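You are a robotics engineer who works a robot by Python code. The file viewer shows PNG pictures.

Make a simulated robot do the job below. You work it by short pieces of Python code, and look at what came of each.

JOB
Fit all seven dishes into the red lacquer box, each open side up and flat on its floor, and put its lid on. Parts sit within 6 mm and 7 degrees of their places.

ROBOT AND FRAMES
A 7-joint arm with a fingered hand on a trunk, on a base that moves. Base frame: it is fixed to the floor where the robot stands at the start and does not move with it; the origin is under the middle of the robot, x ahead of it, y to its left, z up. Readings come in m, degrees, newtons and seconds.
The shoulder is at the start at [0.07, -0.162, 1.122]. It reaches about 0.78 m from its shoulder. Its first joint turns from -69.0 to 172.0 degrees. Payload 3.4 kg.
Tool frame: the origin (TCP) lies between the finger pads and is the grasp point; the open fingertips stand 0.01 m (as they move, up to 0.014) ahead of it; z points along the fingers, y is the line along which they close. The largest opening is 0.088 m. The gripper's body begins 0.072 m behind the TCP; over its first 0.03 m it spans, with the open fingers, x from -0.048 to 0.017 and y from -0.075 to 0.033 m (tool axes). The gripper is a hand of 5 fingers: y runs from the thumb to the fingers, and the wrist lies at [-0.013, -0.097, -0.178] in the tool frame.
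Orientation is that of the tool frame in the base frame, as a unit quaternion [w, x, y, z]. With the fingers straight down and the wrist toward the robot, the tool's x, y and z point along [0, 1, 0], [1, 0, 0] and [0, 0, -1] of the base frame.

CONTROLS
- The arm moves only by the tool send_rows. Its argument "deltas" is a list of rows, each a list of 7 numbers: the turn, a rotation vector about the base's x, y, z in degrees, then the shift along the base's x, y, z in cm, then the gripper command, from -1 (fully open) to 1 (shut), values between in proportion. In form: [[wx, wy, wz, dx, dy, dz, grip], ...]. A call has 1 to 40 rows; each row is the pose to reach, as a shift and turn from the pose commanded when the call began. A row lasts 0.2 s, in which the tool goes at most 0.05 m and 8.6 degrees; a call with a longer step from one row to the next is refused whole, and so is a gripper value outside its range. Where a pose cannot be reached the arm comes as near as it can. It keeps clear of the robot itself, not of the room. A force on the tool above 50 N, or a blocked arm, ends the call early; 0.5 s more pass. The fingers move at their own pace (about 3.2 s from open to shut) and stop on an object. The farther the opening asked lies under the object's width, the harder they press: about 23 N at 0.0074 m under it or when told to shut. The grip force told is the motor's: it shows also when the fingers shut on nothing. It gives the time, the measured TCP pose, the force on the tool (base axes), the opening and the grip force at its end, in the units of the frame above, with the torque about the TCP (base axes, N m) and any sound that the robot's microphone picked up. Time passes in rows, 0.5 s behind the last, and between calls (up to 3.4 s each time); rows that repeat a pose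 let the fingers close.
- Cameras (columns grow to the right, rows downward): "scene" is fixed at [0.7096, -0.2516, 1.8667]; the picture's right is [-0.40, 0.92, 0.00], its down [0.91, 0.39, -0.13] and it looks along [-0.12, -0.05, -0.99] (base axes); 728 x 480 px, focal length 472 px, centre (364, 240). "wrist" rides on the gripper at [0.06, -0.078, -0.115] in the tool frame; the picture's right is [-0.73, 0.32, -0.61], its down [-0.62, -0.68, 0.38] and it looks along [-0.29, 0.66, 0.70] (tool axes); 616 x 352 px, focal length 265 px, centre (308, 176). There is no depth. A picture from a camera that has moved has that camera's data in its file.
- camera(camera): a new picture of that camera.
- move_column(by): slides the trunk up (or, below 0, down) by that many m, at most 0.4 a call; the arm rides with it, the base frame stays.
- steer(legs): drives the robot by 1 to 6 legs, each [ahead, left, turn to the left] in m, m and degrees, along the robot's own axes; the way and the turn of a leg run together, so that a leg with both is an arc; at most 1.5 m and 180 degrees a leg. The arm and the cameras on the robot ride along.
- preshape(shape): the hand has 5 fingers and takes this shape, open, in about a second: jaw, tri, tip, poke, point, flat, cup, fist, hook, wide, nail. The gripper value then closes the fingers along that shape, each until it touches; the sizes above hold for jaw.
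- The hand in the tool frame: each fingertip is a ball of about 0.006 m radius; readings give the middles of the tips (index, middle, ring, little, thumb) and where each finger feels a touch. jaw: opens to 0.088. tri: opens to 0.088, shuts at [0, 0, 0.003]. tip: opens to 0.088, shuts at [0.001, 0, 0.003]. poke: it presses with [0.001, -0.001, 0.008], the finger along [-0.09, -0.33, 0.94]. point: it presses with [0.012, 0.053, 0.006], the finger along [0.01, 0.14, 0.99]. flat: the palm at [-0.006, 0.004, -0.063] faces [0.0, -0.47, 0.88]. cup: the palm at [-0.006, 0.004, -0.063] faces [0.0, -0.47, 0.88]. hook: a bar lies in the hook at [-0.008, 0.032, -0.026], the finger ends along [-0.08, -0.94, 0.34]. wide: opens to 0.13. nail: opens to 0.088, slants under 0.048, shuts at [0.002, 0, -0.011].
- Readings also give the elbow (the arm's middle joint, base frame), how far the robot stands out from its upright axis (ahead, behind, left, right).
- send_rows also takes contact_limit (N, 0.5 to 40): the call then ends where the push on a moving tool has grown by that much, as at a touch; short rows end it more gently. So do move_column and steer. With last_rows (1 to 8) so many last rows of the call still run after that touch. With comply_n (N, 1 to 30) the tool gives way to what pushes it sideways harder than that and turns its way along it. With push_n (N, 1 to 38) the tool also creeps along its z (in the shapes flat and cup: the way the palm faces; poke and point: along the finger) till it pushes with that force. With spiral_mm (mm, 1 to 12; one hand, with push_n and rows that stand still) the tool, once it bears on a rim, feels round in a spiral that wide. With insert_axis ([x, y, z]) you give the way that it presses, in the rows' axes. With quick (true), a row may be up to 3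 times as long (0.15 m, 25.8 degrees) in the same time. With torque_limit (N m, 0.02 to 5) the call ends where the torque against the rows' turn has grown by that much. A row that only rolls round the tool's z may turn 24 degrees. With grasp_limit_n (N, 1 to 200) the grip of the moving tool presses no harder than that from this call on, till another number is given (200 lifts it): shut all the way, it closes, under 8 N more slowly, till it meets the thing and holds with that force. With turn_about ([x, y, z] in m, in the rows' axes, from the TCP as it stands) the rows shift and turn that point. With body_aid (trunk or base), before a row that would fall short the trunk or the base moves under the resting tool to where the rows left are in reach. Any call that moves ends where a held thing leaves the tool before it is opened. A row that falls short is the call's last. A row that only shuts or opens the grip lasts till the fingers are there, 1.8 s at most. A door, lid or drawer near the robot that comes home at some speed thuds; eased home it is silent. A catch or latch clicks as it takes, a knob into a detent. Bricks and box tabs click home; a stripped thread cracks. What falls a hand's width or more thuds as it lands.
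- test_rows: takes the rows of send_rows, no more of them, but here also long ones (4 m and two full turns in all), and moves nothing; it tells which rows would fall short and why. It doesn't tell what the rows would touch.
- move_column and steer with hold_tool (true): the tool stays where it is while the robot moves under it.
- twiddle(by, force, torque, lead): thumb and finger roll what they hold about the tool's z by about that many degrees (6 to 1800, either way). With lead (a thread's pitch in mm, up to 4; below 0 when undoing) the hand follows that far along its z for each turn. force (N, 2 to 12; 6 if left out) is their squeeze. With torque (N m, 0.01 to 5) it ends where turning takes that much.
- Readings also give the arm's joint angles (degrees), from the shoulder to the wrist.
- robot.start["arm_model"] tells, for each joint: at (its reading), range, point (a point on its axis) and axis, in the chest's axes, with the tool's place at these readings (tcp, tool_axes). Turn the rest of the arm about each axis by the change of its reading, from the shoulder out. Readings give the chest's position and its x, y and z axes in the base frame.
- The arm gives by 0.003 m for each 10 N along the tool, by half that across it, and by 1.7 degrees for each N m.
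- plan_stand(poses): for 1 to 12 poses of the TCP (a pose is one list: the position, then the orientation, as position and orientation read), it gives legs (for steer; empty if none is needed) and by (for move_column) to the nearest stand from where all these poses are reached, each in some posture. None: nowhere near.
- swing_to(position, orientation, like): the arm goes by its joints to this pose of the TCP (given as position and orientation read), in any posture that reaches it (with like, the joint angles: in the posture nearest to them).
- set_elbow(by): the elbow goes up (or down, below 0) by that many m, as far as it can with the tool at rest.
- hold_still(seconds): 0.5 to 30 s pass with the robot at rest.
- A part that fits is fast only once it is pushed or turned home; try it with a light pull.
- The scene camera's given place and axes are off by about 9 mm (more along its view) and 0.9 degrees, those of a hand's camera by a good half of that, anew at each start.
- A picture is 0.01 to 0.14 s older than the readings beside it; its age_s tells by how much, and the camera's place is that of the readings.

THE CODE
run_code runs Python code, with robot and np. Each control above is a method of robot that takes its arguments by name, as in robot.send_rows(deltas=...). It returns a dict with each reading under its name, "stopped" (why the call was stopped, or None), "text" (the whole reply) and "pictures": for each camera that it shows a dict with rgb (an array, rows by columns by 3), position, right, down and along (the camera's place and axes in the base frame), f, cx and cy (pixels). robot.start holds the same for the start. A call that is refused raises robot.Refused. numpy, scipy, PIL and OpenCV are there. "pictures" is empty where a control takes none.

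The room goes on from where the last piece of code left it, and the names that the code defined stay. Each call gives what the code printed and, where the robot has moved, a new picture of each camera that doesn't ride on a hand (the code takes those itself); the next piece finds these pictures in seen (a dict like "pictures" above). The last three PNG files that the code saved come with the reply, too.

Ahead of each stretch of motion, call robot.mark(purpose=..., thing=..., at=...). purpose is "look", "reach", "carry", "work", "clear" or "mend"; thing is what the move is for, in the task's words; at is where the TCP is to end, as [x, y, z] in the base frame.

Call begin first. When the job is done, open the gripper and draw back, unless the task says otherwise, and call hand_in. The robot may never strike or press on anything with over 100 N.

Request:
begin()

```text
The code runs in /workdir/runs/start0.
clock: 0.0
position: [0.3169, -0.4451, 1.0912]
orientation: [0.0, 0.707, 0.707, 0.0]
force: [0.1, 0.2, -0.5]
moment: [0.01, -0.03, 0.01]
grip_width: 0.0876
grip_force: 0.0
shape: jaw
fingertips: [[0.0045, 0.0489, 0.0021], [-0.0091, 0.0499, 0.0036], [-0.0232, 0.0502, 0.0005], [-0.0364, 0.0476, -0.0161], [-0.0005, -0.05, 0.0007]]
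joint angles: [48.4, 125.5, -41.1, 113.6, 117.0, -55.1, -1.8]
elbow: [-0.0383, -0.426, 1.2462]
trunk travel left (down, up): [-0.609, 0.331]
robot x, y, heading: [-0.0007, -0.0008, -0.1]
stands out: [0.381, 0.261, 0.261, 0.515]
chest position: [-0.0017, -0.0026, 1.1225]
chest axes: [[1.0, 0.0, 0.0005], [0.0, 1.0, 0.0024], [-0.0005, -0.0024, 1.0]]
at 0 s; pictures: scene
```

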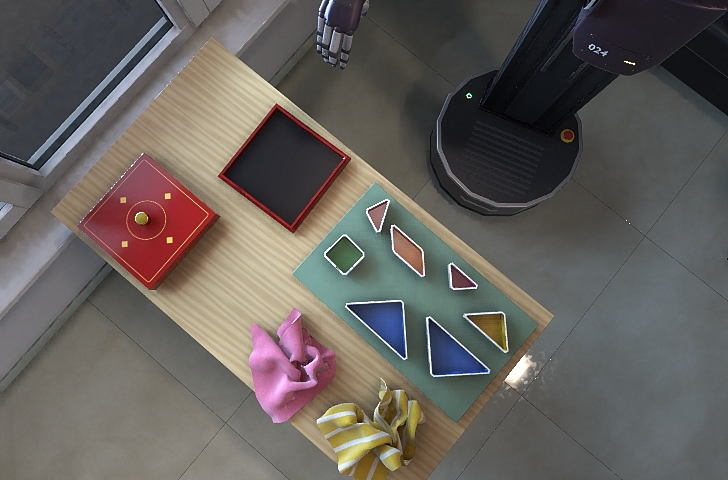

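```python
from PIL import Image
import cv2, json
s=robot.start
print({k:(v if k!='pictures' else None) for k,v in s.items()})
p=s['pictures']['scene']
print({k:v for k,v in p.items() if k!='rgb'})
im=Image.fromarray(p['rgb']); im.resize((1456*1,960*1),Image.LANCZOS).save('scene0.png')
im.crop((280,170,560,430)).resize((1400,1300),Image.BICUBIC).save('dishes.png')
r=robot.camera(camera='wrist')
w=r['pictures']['wrist']
print({k:v for k,v in w.items() if k!='rgb'})
Image.fromarray(w['rgb']).resize((1232,704),Image.BICUBIC).save('wrist0.png')
```

```text
{'stopped': None, 'text': 'clock: 0.0\nposition: [0.3169, -0.4451, 1.0912]\norientation: [0.0, 0.707, 0.707, 0.0]\nforce: [0.1, 0.2, -0.5]\nmoment: [0.01, -0.03, 0.01]\ngrip_width: 0.0876\ngrip_force: 0.0\nshape: jaw\nfingertips: [[0.0045, 0.0489, 0.0021], [-0.0091, 0.0499, 0.0036], [-0.0232, 0.0502, 0.0005], [-0.0364, 0.0476, -0.0161], [-0.0005, -0.05, 0.0007]]\njoint angles: [48.4, 125.5, -41.1, 113.6, 117.0, -55.1, -1.8]\nelbow: [-0.0383, -0.426, 1.2462]\ntrunk travel left (down, up): [-0.609, 0.331]\nrobot x, y, heading: [-0.0007, -0.0008, -0.1]\nstands out: [0.381, 0.261, 0.261, 0.515]\nchest position: [-0.0017, -0.0026, 1.1225]\nchest axes: [[1.0, 0.0, 0.0005], [0.0, 1.0, 0.0024], [-0.0005, -0.0024, 1.0]]', 'clock': 0.0, 'position': [0.3169, -0.4451, 1.0912], 'orientation': [0.0, 0.707, 0.707, 0.0], 'force': [0.1, 0.2, -0.5], 'moment': [0.01, -0.03, 0.01], 'grip_width': 0.0876, 'grip_force': 0.0, 'shape': 'jaw', 'fingertips': [[0.0045, 0.0489, 0.0021], [-0.0091, 0.0499, 0.0036], [-0.0232, 0.0502, 0.0005], [-0.0364, 0.0476, -0.0161], [-0.0005, -0.05, 0.0007]], 'joint angles': [48.4, 125.5, -41.1, 113.6, 117.0, -55.1, -1.8], 'elbow': [-0.0383, -0.426, 1.2462], 'trunk travel left (down, up)': [-0.609, 0.331], 'robot x,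 y, heading': [-0.0007, -0.0008, -0.1], 'stands out': [0.381, 0.261, 0.261, 0.515], 'chest position': [-0.0017, -0.0026, 1.1225], 'chest axes': [[1.0, 0.0, 0.0005], [0.0, 1.0, 0.0024], [-0.0005, -0.0024, 1.0]], 'pictures': None, 'arm_model': {'at': [48.36, 125.53, -41.1, 113.58, 117.01, -55.08, -1.79], 'range': [[-66.0, 170.0], [-23.0, 147.0], [-147.0, 147.0], [2.0, 144.0], [-164.0, 164.0], [-81.0, 81.0], [-172.0, 172.0]], 'point': [[0.0706, -0.0924, 0.0002], [0.0706, -0.1589, 0.0004], [0.0303, -0.2343, 0.0363], [-0.0379, -0.4209, 0.1263], [0.0445, -0.4486, 0.1418], [0.2219, -0.4529, 0.148], [0.255, -0.453, 0.1041]], 'axis': [[0.0, -1.0, 0.0024], [-0.6649, -0.0018, -0.747], [-0.4341, -0.8129, 0.3884], [-0.0211, 0.4401, 0.8977], [0.9991, -0.0244, 0.0354], [-0.0238, -0.9996, -0.0164], [0.6013, -0.0013, -0.799]], 'slides': [False, False, False, False, False, False, False], 'tcp': [0.3186, -0.4406, -0.0299], 'tool_axes': [[-0.0011, 1.0, -0.0024], [1.0, 0.0011, -0.0006], [-0.0006, -0.0024, -1.0]]}}
{'position': array([ 0.7096, -0.2516,  1.8667]), 'right': array([-0.3959,  0.9183,  0.    ]), 'down': array([ 0.9109,  0.3927, -0.1267]), 'along': array([-0.1163, -0.0502, -0.9919]), 'f': 471.5, 'cx': 364.0, 'cy': 240.0, 'age_s': 0.112}
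{'position': array([ 0.2392, -0.3864,  1.2077]), 'right': array([ 0.3243, -0.7261,  0.6064]), 'down': array([-0.6806, -0.6243, -0.3834]), 'along': array([ 0.6569, -0.2884, -0.6967]), 'f': 264.7, 'cx': 308.0, 'cy': 176.0, 'age_s': 0.128}
at 0 s; pictures: scene0.png, dishes.png, wrist0.png
```

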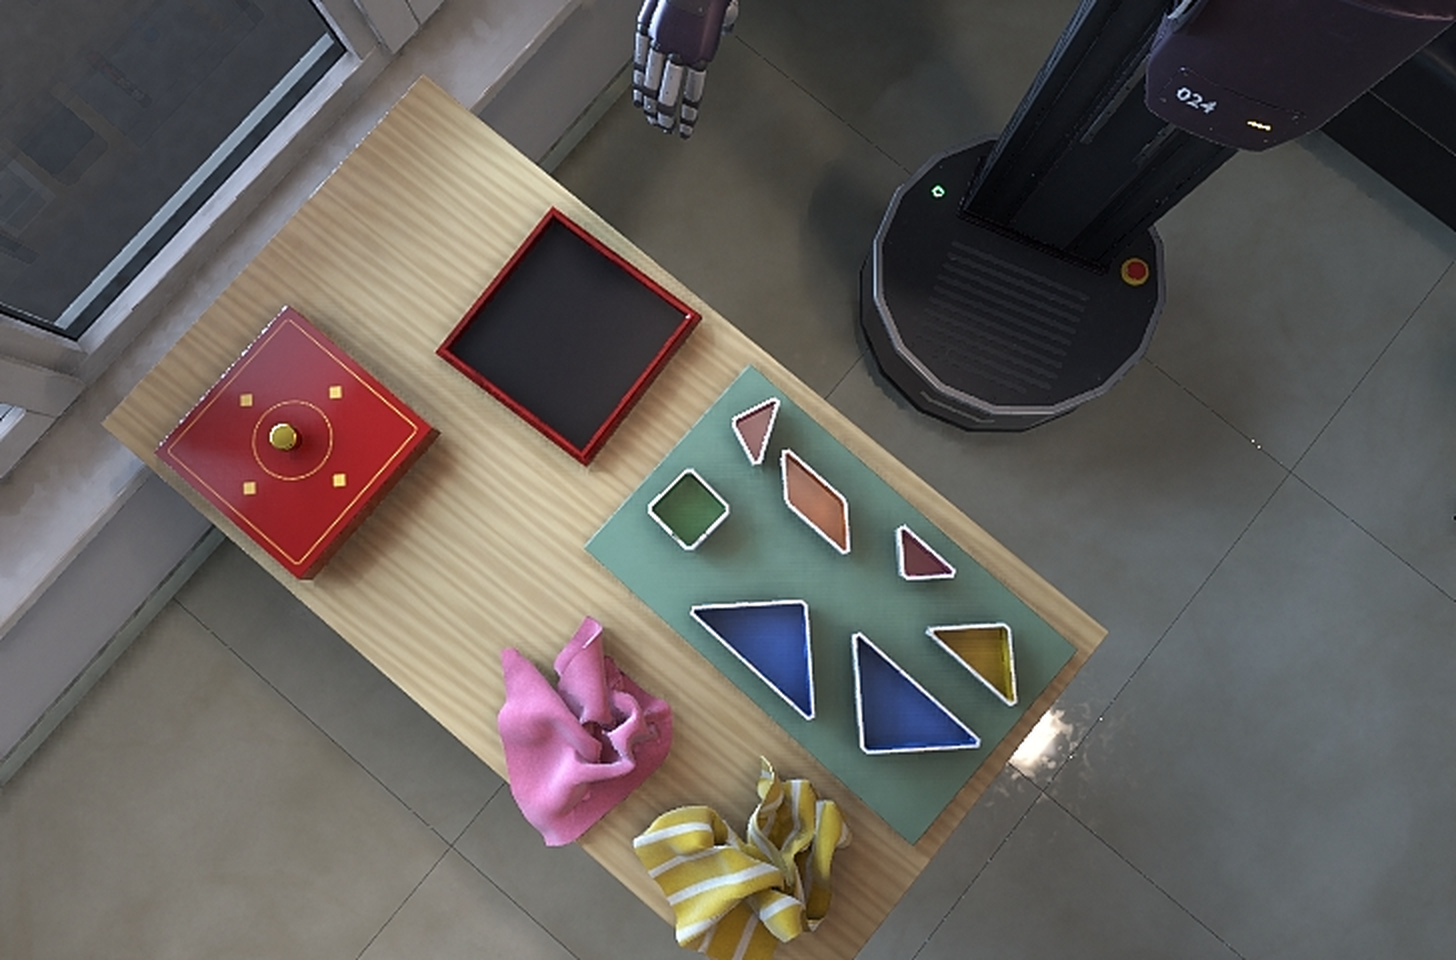

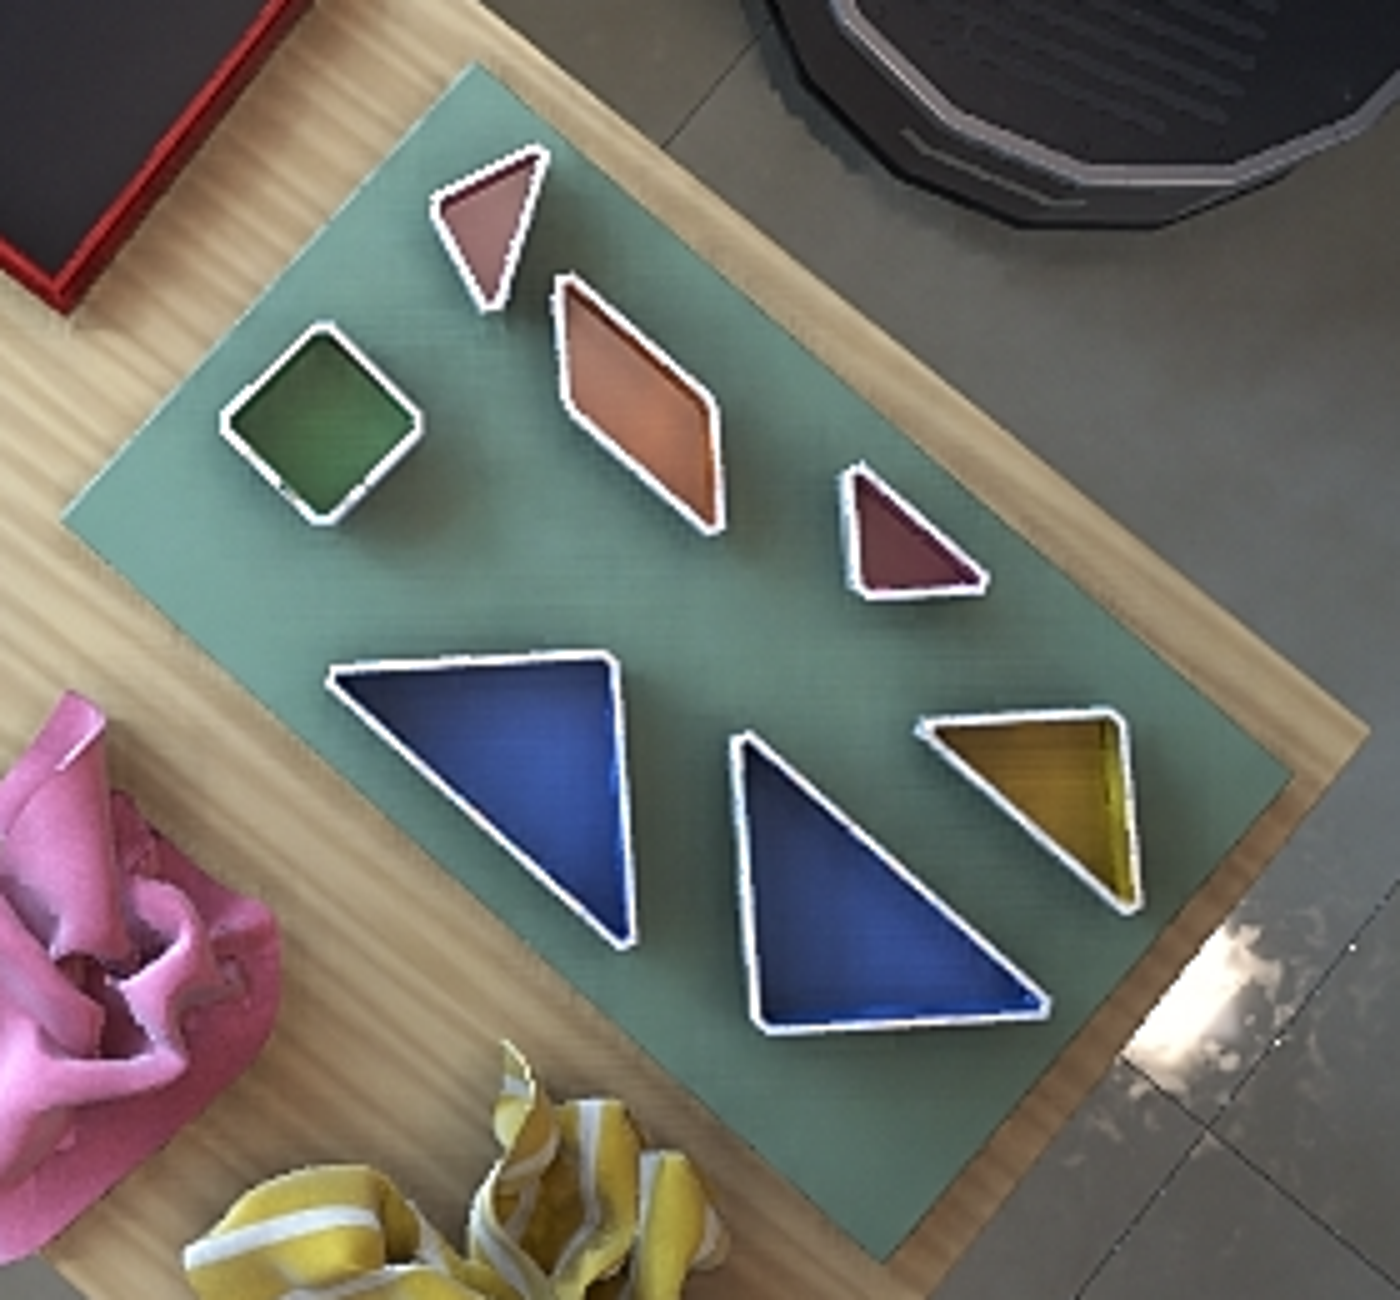

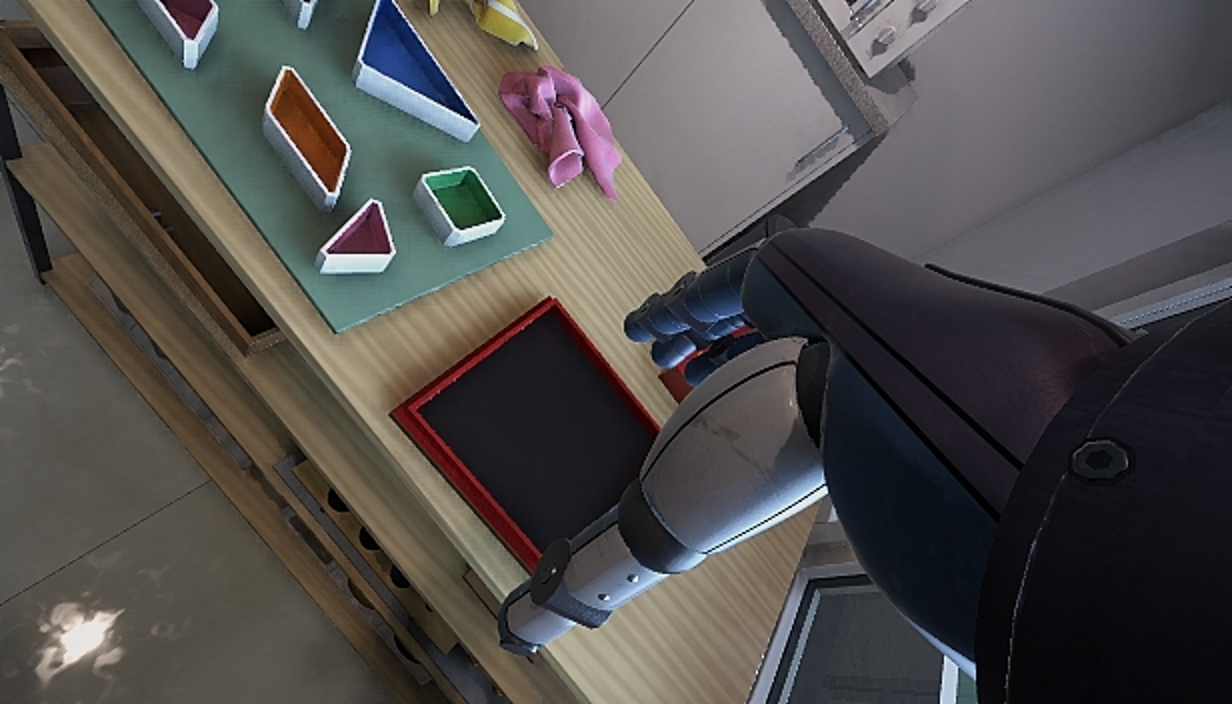

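```python
S0=robot.start['pictures']['scene']; W0=w
def crop(p,box,scale,name,grid=0):
    im=Image.fromarray(p['rgb'] if isinstance(p,dict) else p).crop(box)
    im=im.resize((im.width*scale,im.height*scale),Image.BICUBIC)
    if grid:
        from PIL import ImageDraw
        d=ImageDraw.Draw(im)
        for x in range((box[0]//grid+1)*grid,box[2],grid):
            X=(x-box[0])*scale; d.line([X,0,X,10],fill=(255,255,0)); d.text((X+2,10),str(x),fill=(255,255,0))
        for y in range((box[1]//grid+1)*grid,box[3],grid):
            Y=(y-box[1])*scale; d.line([0,Y,10,Y],fill=(255,255,0)); d.text((12,Y),str(y),fill=(255,255,0))
    im.save(name)
def avgcam(name,n=6):
    ps=[robot.camera(camera=name)['pictures'][name] for i in range(n)]
    q=dict(ps[-1]); q['rgb']=np.clip(np.mean([x['rgb'].astype(float) for x in ps],0)+.5,0,255).astype(np.uint8)
    return q,ps
S0,ps=avgcam('scene',4)
print(np.std([x['rgb'].astype(float) for x in ps],0).mean(), [x['position'] for x in ps])
crop(S0,(205,90,365,245),8,'box.png',10)
crop(S0,(65,140,235,300),8,'lid.png',10)
crop(W0,(110,0,350,300),5,'w.png',10)
print(robot.camera(camera='wrist')['text'])
```

```text
0.6330235877038228 [array([ 0.7096, -0.2516,  1.8667]), array([ 0.7096, -0.2516,  1.8667]), array([ 0.7096, -0.2516,  1.8667]), array([ 0.7096, -0.2516,  1.8667])]
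taken
at 0 s; pictures: box.png, lid.png, w.png
```

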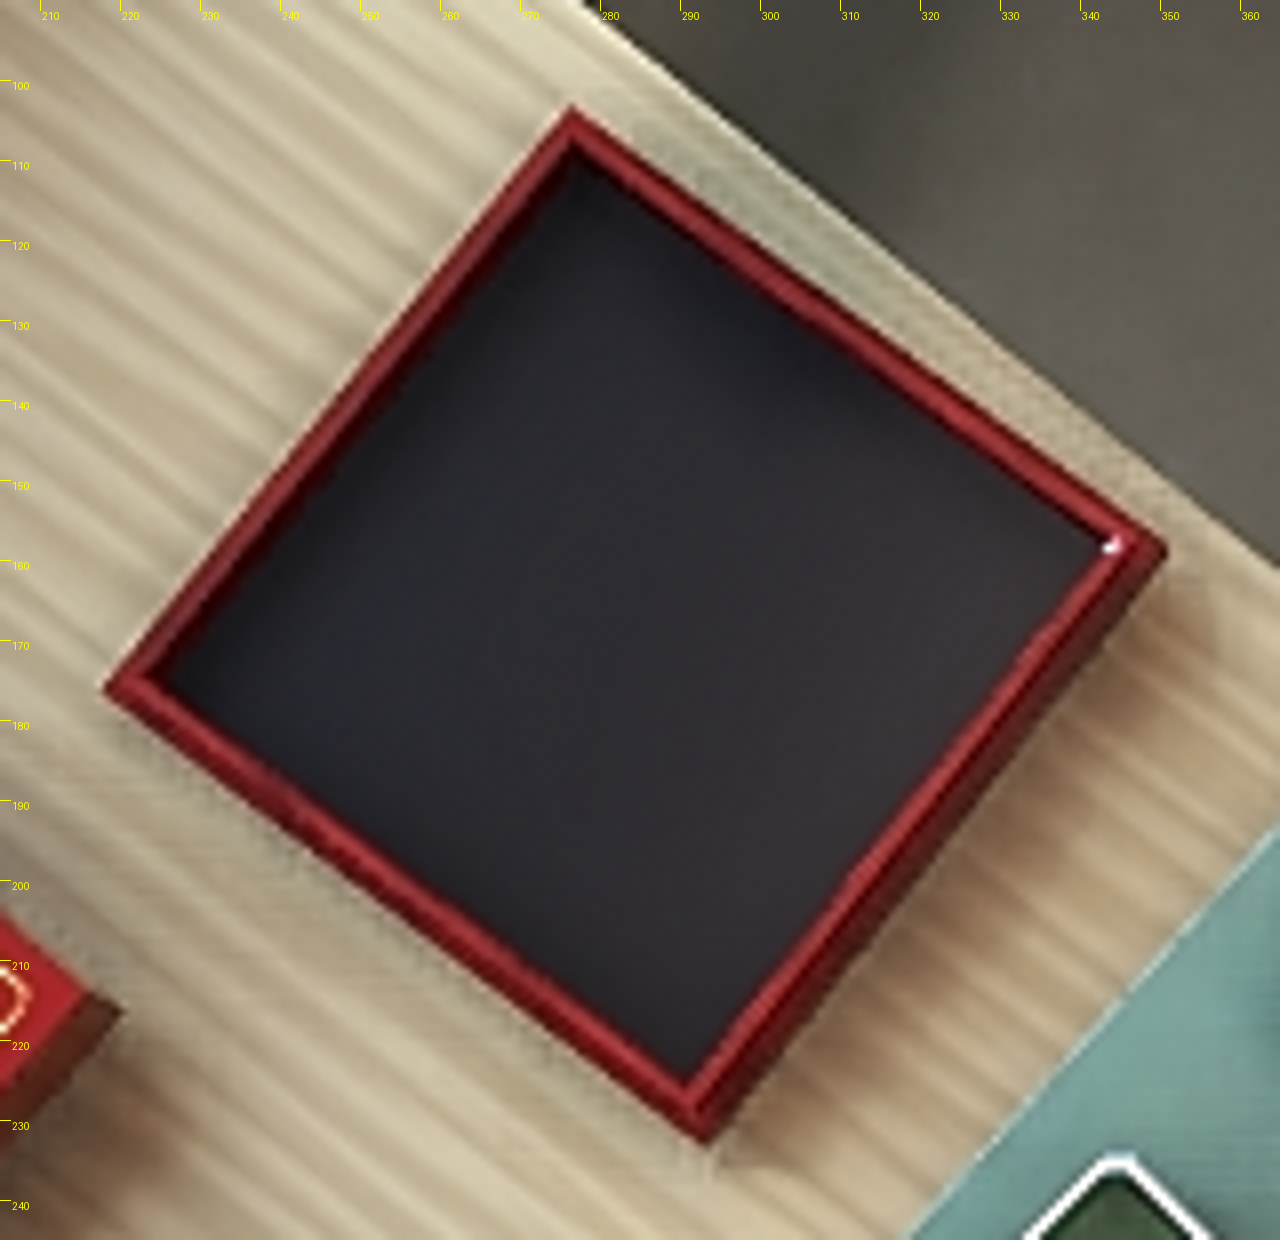

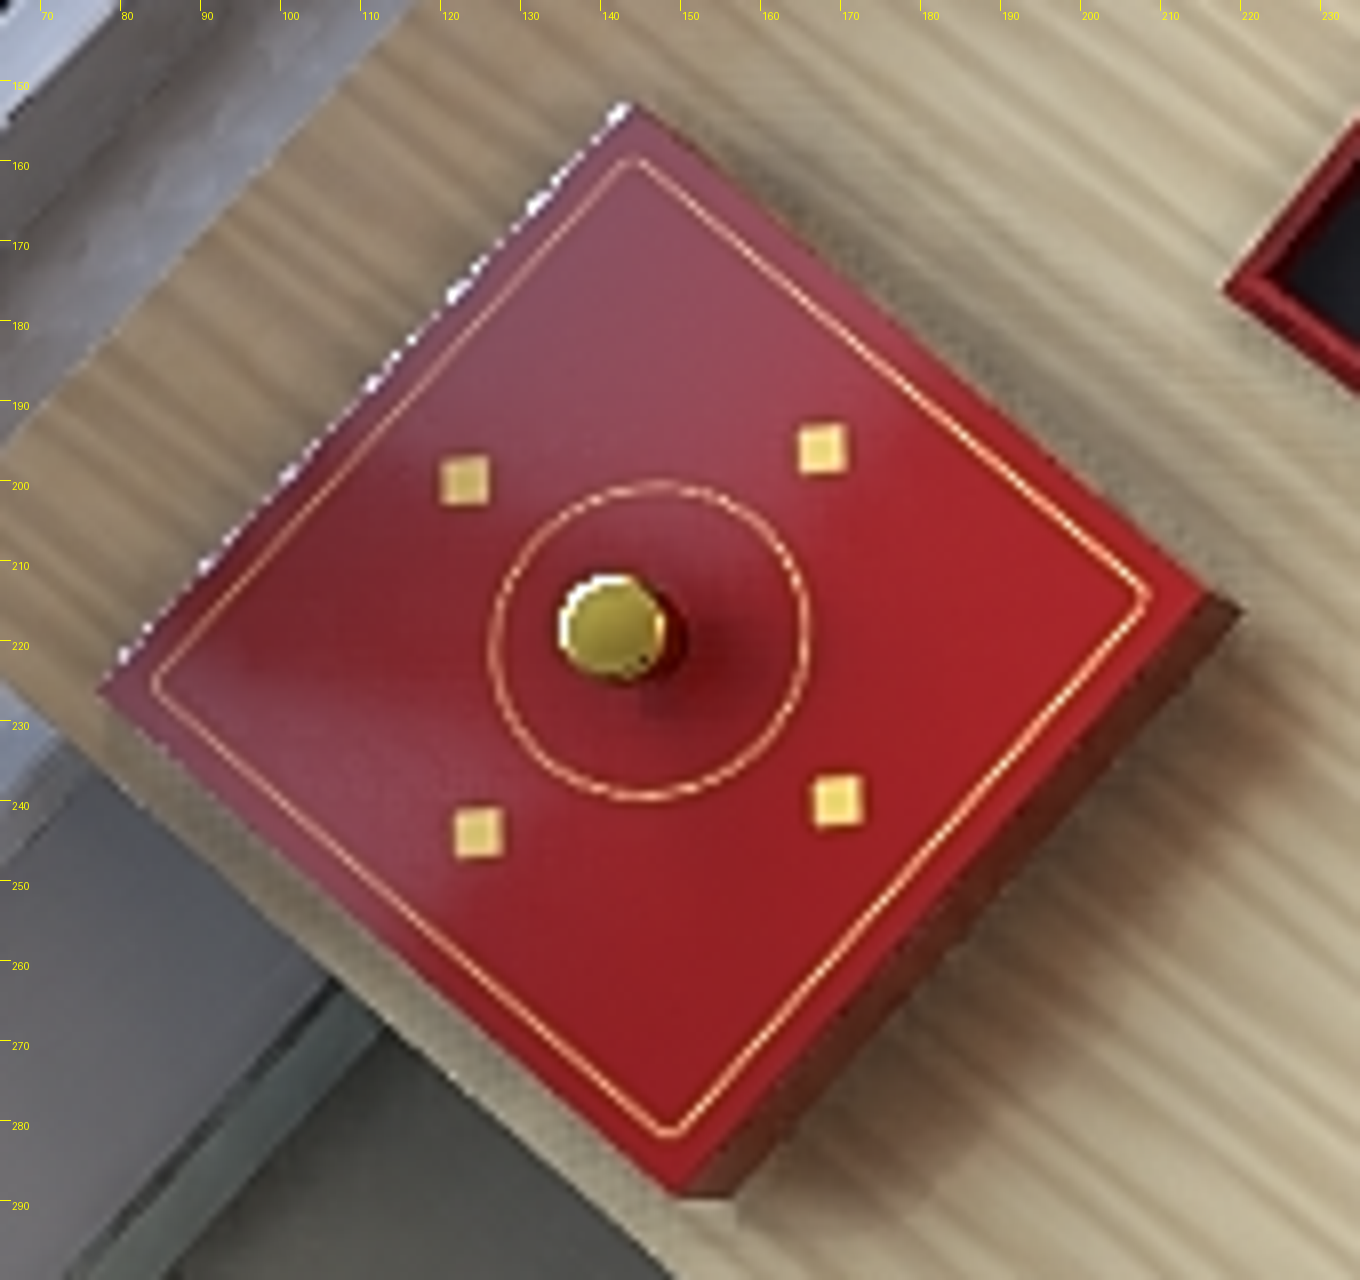

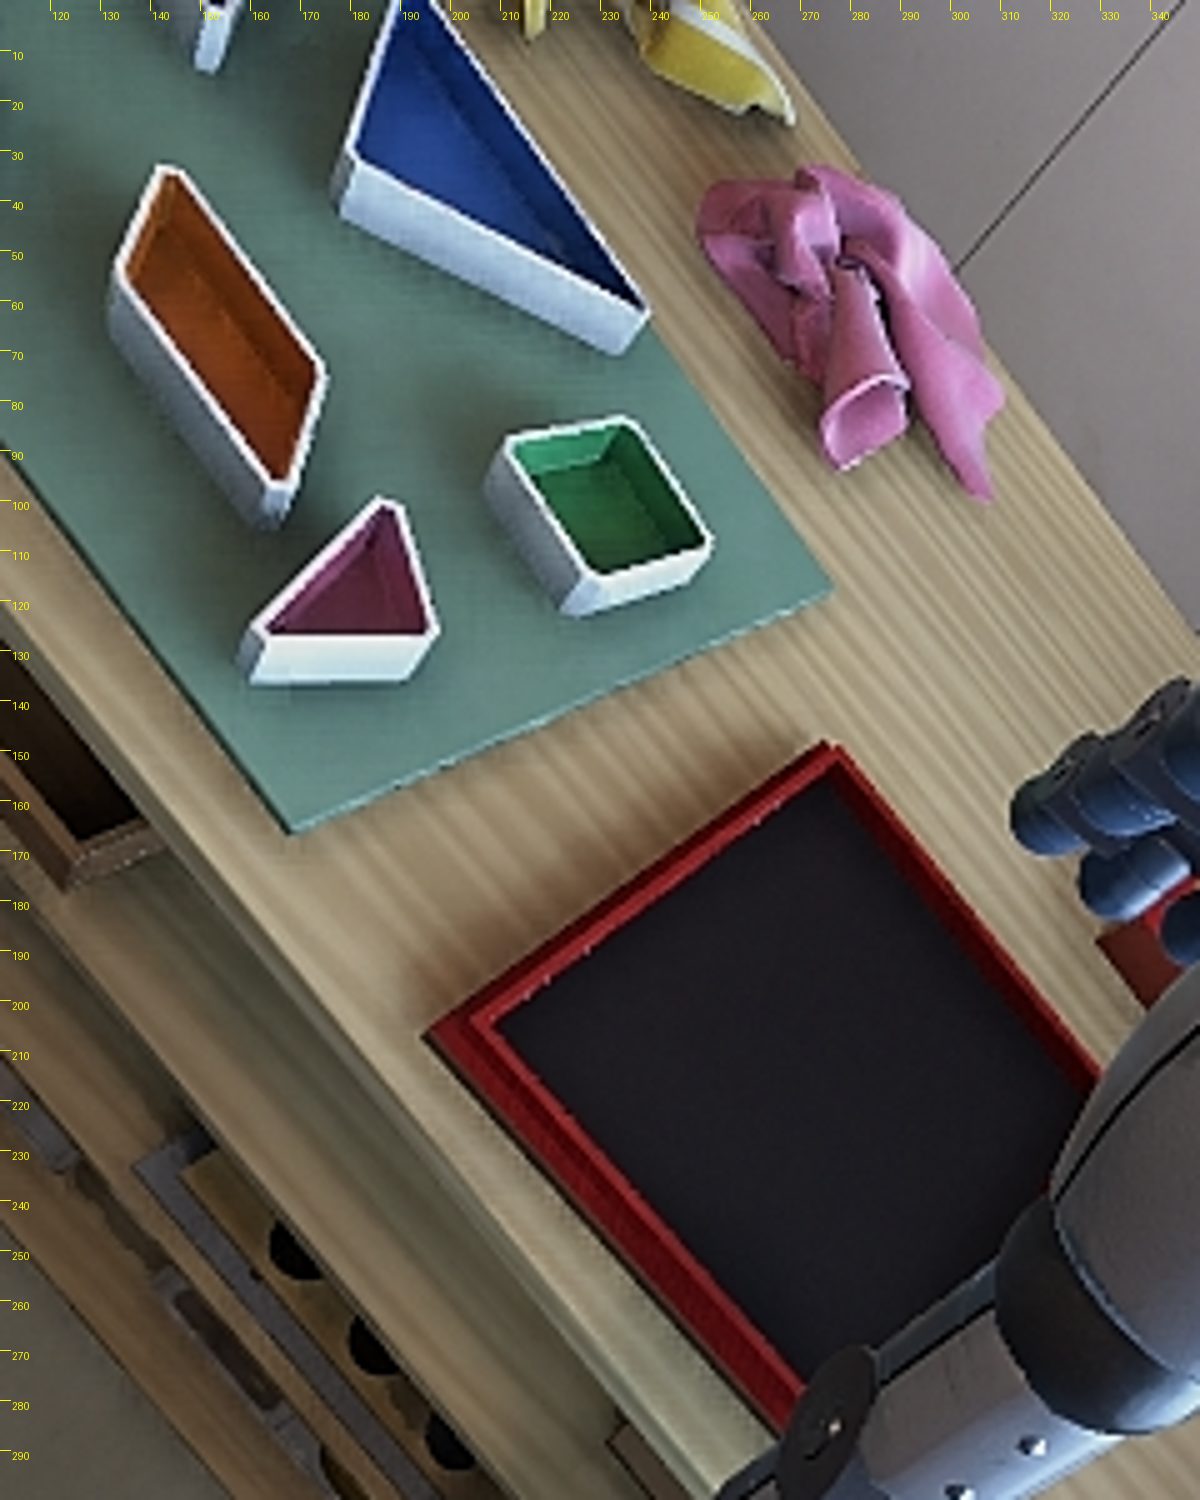

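```python
def ray(p,u,v):
    d=p['along']+p['right']*(u-p['cx'])/p['f']+p['down']*(v-p['cy'])/p['f']
    return np.array(p['position']),d/np.linalg.norm(d)
def proj(p,X):
    X=np.asarray(X,float); d=X-p['position']; z=d@p['along']
    return np.stack([p['cx']+p['f']*(d@p['right'])/z,p['cy']+p['f']*(d@p['down'])/z],-1)
def onz(p,u,v,z):
    o,d=ray(p,u,v); return o+d*(z-o[2])/d[2]
def tri(*obs):
    A=np.zeros((3,3));b=np.zeros(3)
    for p,u,v in obs:
        o,d=ray(p,u,v);M=np.eye(3)-np.outer(d,d);A+=M;b+=M@o
    X=np.linalg.solve(A,b)
    return X,[np.linalg.norm(np.cross(X-ray(p,u,v)[0],ray(p,u,v)[1])) for p,u,v in obs]
np.set_printoptions(precision=4,suppress=True,linewidth=160)
ds=lambda X,Y:(280+X/5,170+Y/5); dw=lambda X,Y:(110+X/5,Y/5); db=lambda X,Y:(205+X/8,90+Y/8)
F={'mat1':(ds(476,61),dw(290,830)),'mat2':(ds(60,517),dw(833,588)),
'boxNL':(db(1147,542),dw(470,1020)),'boxFL':(db(692,1119),dw(835,745)),'boxNLb':(db(1168,553),dw(423,1035)),
'sq_n':(ds(323,322),dw(590,575)),'sq_r':(ds(220,424),dw(712,545)),'sq_f':(ds(322,524),dw(625,416)),'sq_l':(ds(423,422),dw(503,442)),
'pt1':(ds(545,148),dw(253,632)),'pt2':(ds(432,205),dw(438,632)),'pt3':(ds(492,313),dw(390,497)),
'par1':(ds(564,273),dw(278,490)),'par2':(ds(714,533),dw(168,165)),'b1':(ds(327,678),dw(648,314)),'b2':(ds(614,655),dw(347,155))}
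for k,(a,b) in F.items():
    X,e=tri((S0,*a),(W0,*b)); print(k,X,np.round(e,4))
```

```text
mat1 [ 0.4493 -0.3365  0.795 ] [0.0009 0.0009]
mat2 [ 0.719  -0.4273  0.7808] [0.0007 0.0007]
boxNL [ 0.4246 -0.4141  0.8122] [0.0003 0.0003]
boxFL [ 0.6284 -0.4666  0.796 ] [0.0013 0.0013]
boxNLb [ 0.4203 -0.4084  0.7944] [0.0012 0.0012]
sq_n [ 0.5921 -0.3496  0.8174] [0.0002 0.0002]
sq_r [ 0.6524 -0.3742  0.813 ] [0.0001 0.0001]
sq_f [ 0.6754 -0.3149  0.8127] [0.0008 0.0008]
sq_l [ 0.6162 -0.2927  0.8153] [0.002 0.002]
pt1 [ 0.4808 -0.291   0.8216] [0.0021 0.0021]
pt2 [ 0.5247 -0.3271  0.8211] [0.0015 0.0015]
pt3 [ 0.559  -0.2838  0.8175] [0.0023 0.0023]
par1 [ 0.53   -0.2616  0.8192] [0.0028 0.0028]
par2 [ 0.6116 -0.1557  0.8146] [0.004 0.004]
b1 [ 0.7375 -0.2877  0.8096] [0.0028 0.0028]
b2 [ 0.6789 -0.1764  0.8127] [0.0047 0.0047]
at 0 s; pictures: none, as the robot has not moved
```

```python
from scipy import ndimage as ni, optimize as opt
from scipy.spatial.transform import Rotation as Rot
from PIL import ImageDraw
S0,_=avgcam('scene',8); W0,_=avgcam('wrist',8)
def samp(img,uv,order=1):
    uv=np.asarray(uv); c=[uv[...,1]-.5,uv[...,0]-.5]
    if img.ndim==2: return ni.map_coordinates(img.astype(float),c,order=order,mode='nearest')
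    return np.stack([ni.map_coordinates(img[...,k].astype(float),c,order=order,mode='nearest') for k in range(img.shape[2])],-1)
def rect(p,x0,x1,y0,y1,z,res,name,polys=(),grid=0.05):
    # picture: up=+x, left=+y
    xs=np.arange(x1,x0,-res)-res/2; ys=np.arange(y1,y0,-res)-res/2
    X,Y=np.meshgrid(xs,ys,indexing='ij')
    uv=proj(p,np.stack([X,Y,np.full_like(X,z)],-1))
    im=Image.fromarray(np.clip(samp(p['rgb'],uv,3),0,255).astype(np.uint8)); d=ImageDraw.Draw(im)
    for x in np.arange(np.ceil(x0/grid)*grid,x1,grid): r=(x1-x)/res; d.line([0,r,12,r],fill='yellow'); d.text((14,r-5),'%.2f'%x,fill='yellow')
    for y in np.arange(np.ceil(y0/grid)*grid,y1,grid): c=(y1-y)/res; d.line([c,0,c,12],fill='yellow'); d.text((c-10,14),'%.2f'%y,fill='yellow')
    for P,col in polys:
        q=[((y1-a[1])/res,(x1-a[0])/res) for a in P]; d.line(q+[q[0]],fill=col)
    im.save(name)
rect(S0,0.2,1.05,-1.05,0.25,0.815,0.001,'top.png')
Image.fromarray(W0['rgb']).resize((1848,1056),Image.BICUBIC).save('wrist0.png')
```

```text
at 0 s; pictures: top.png, wrist0.png
```

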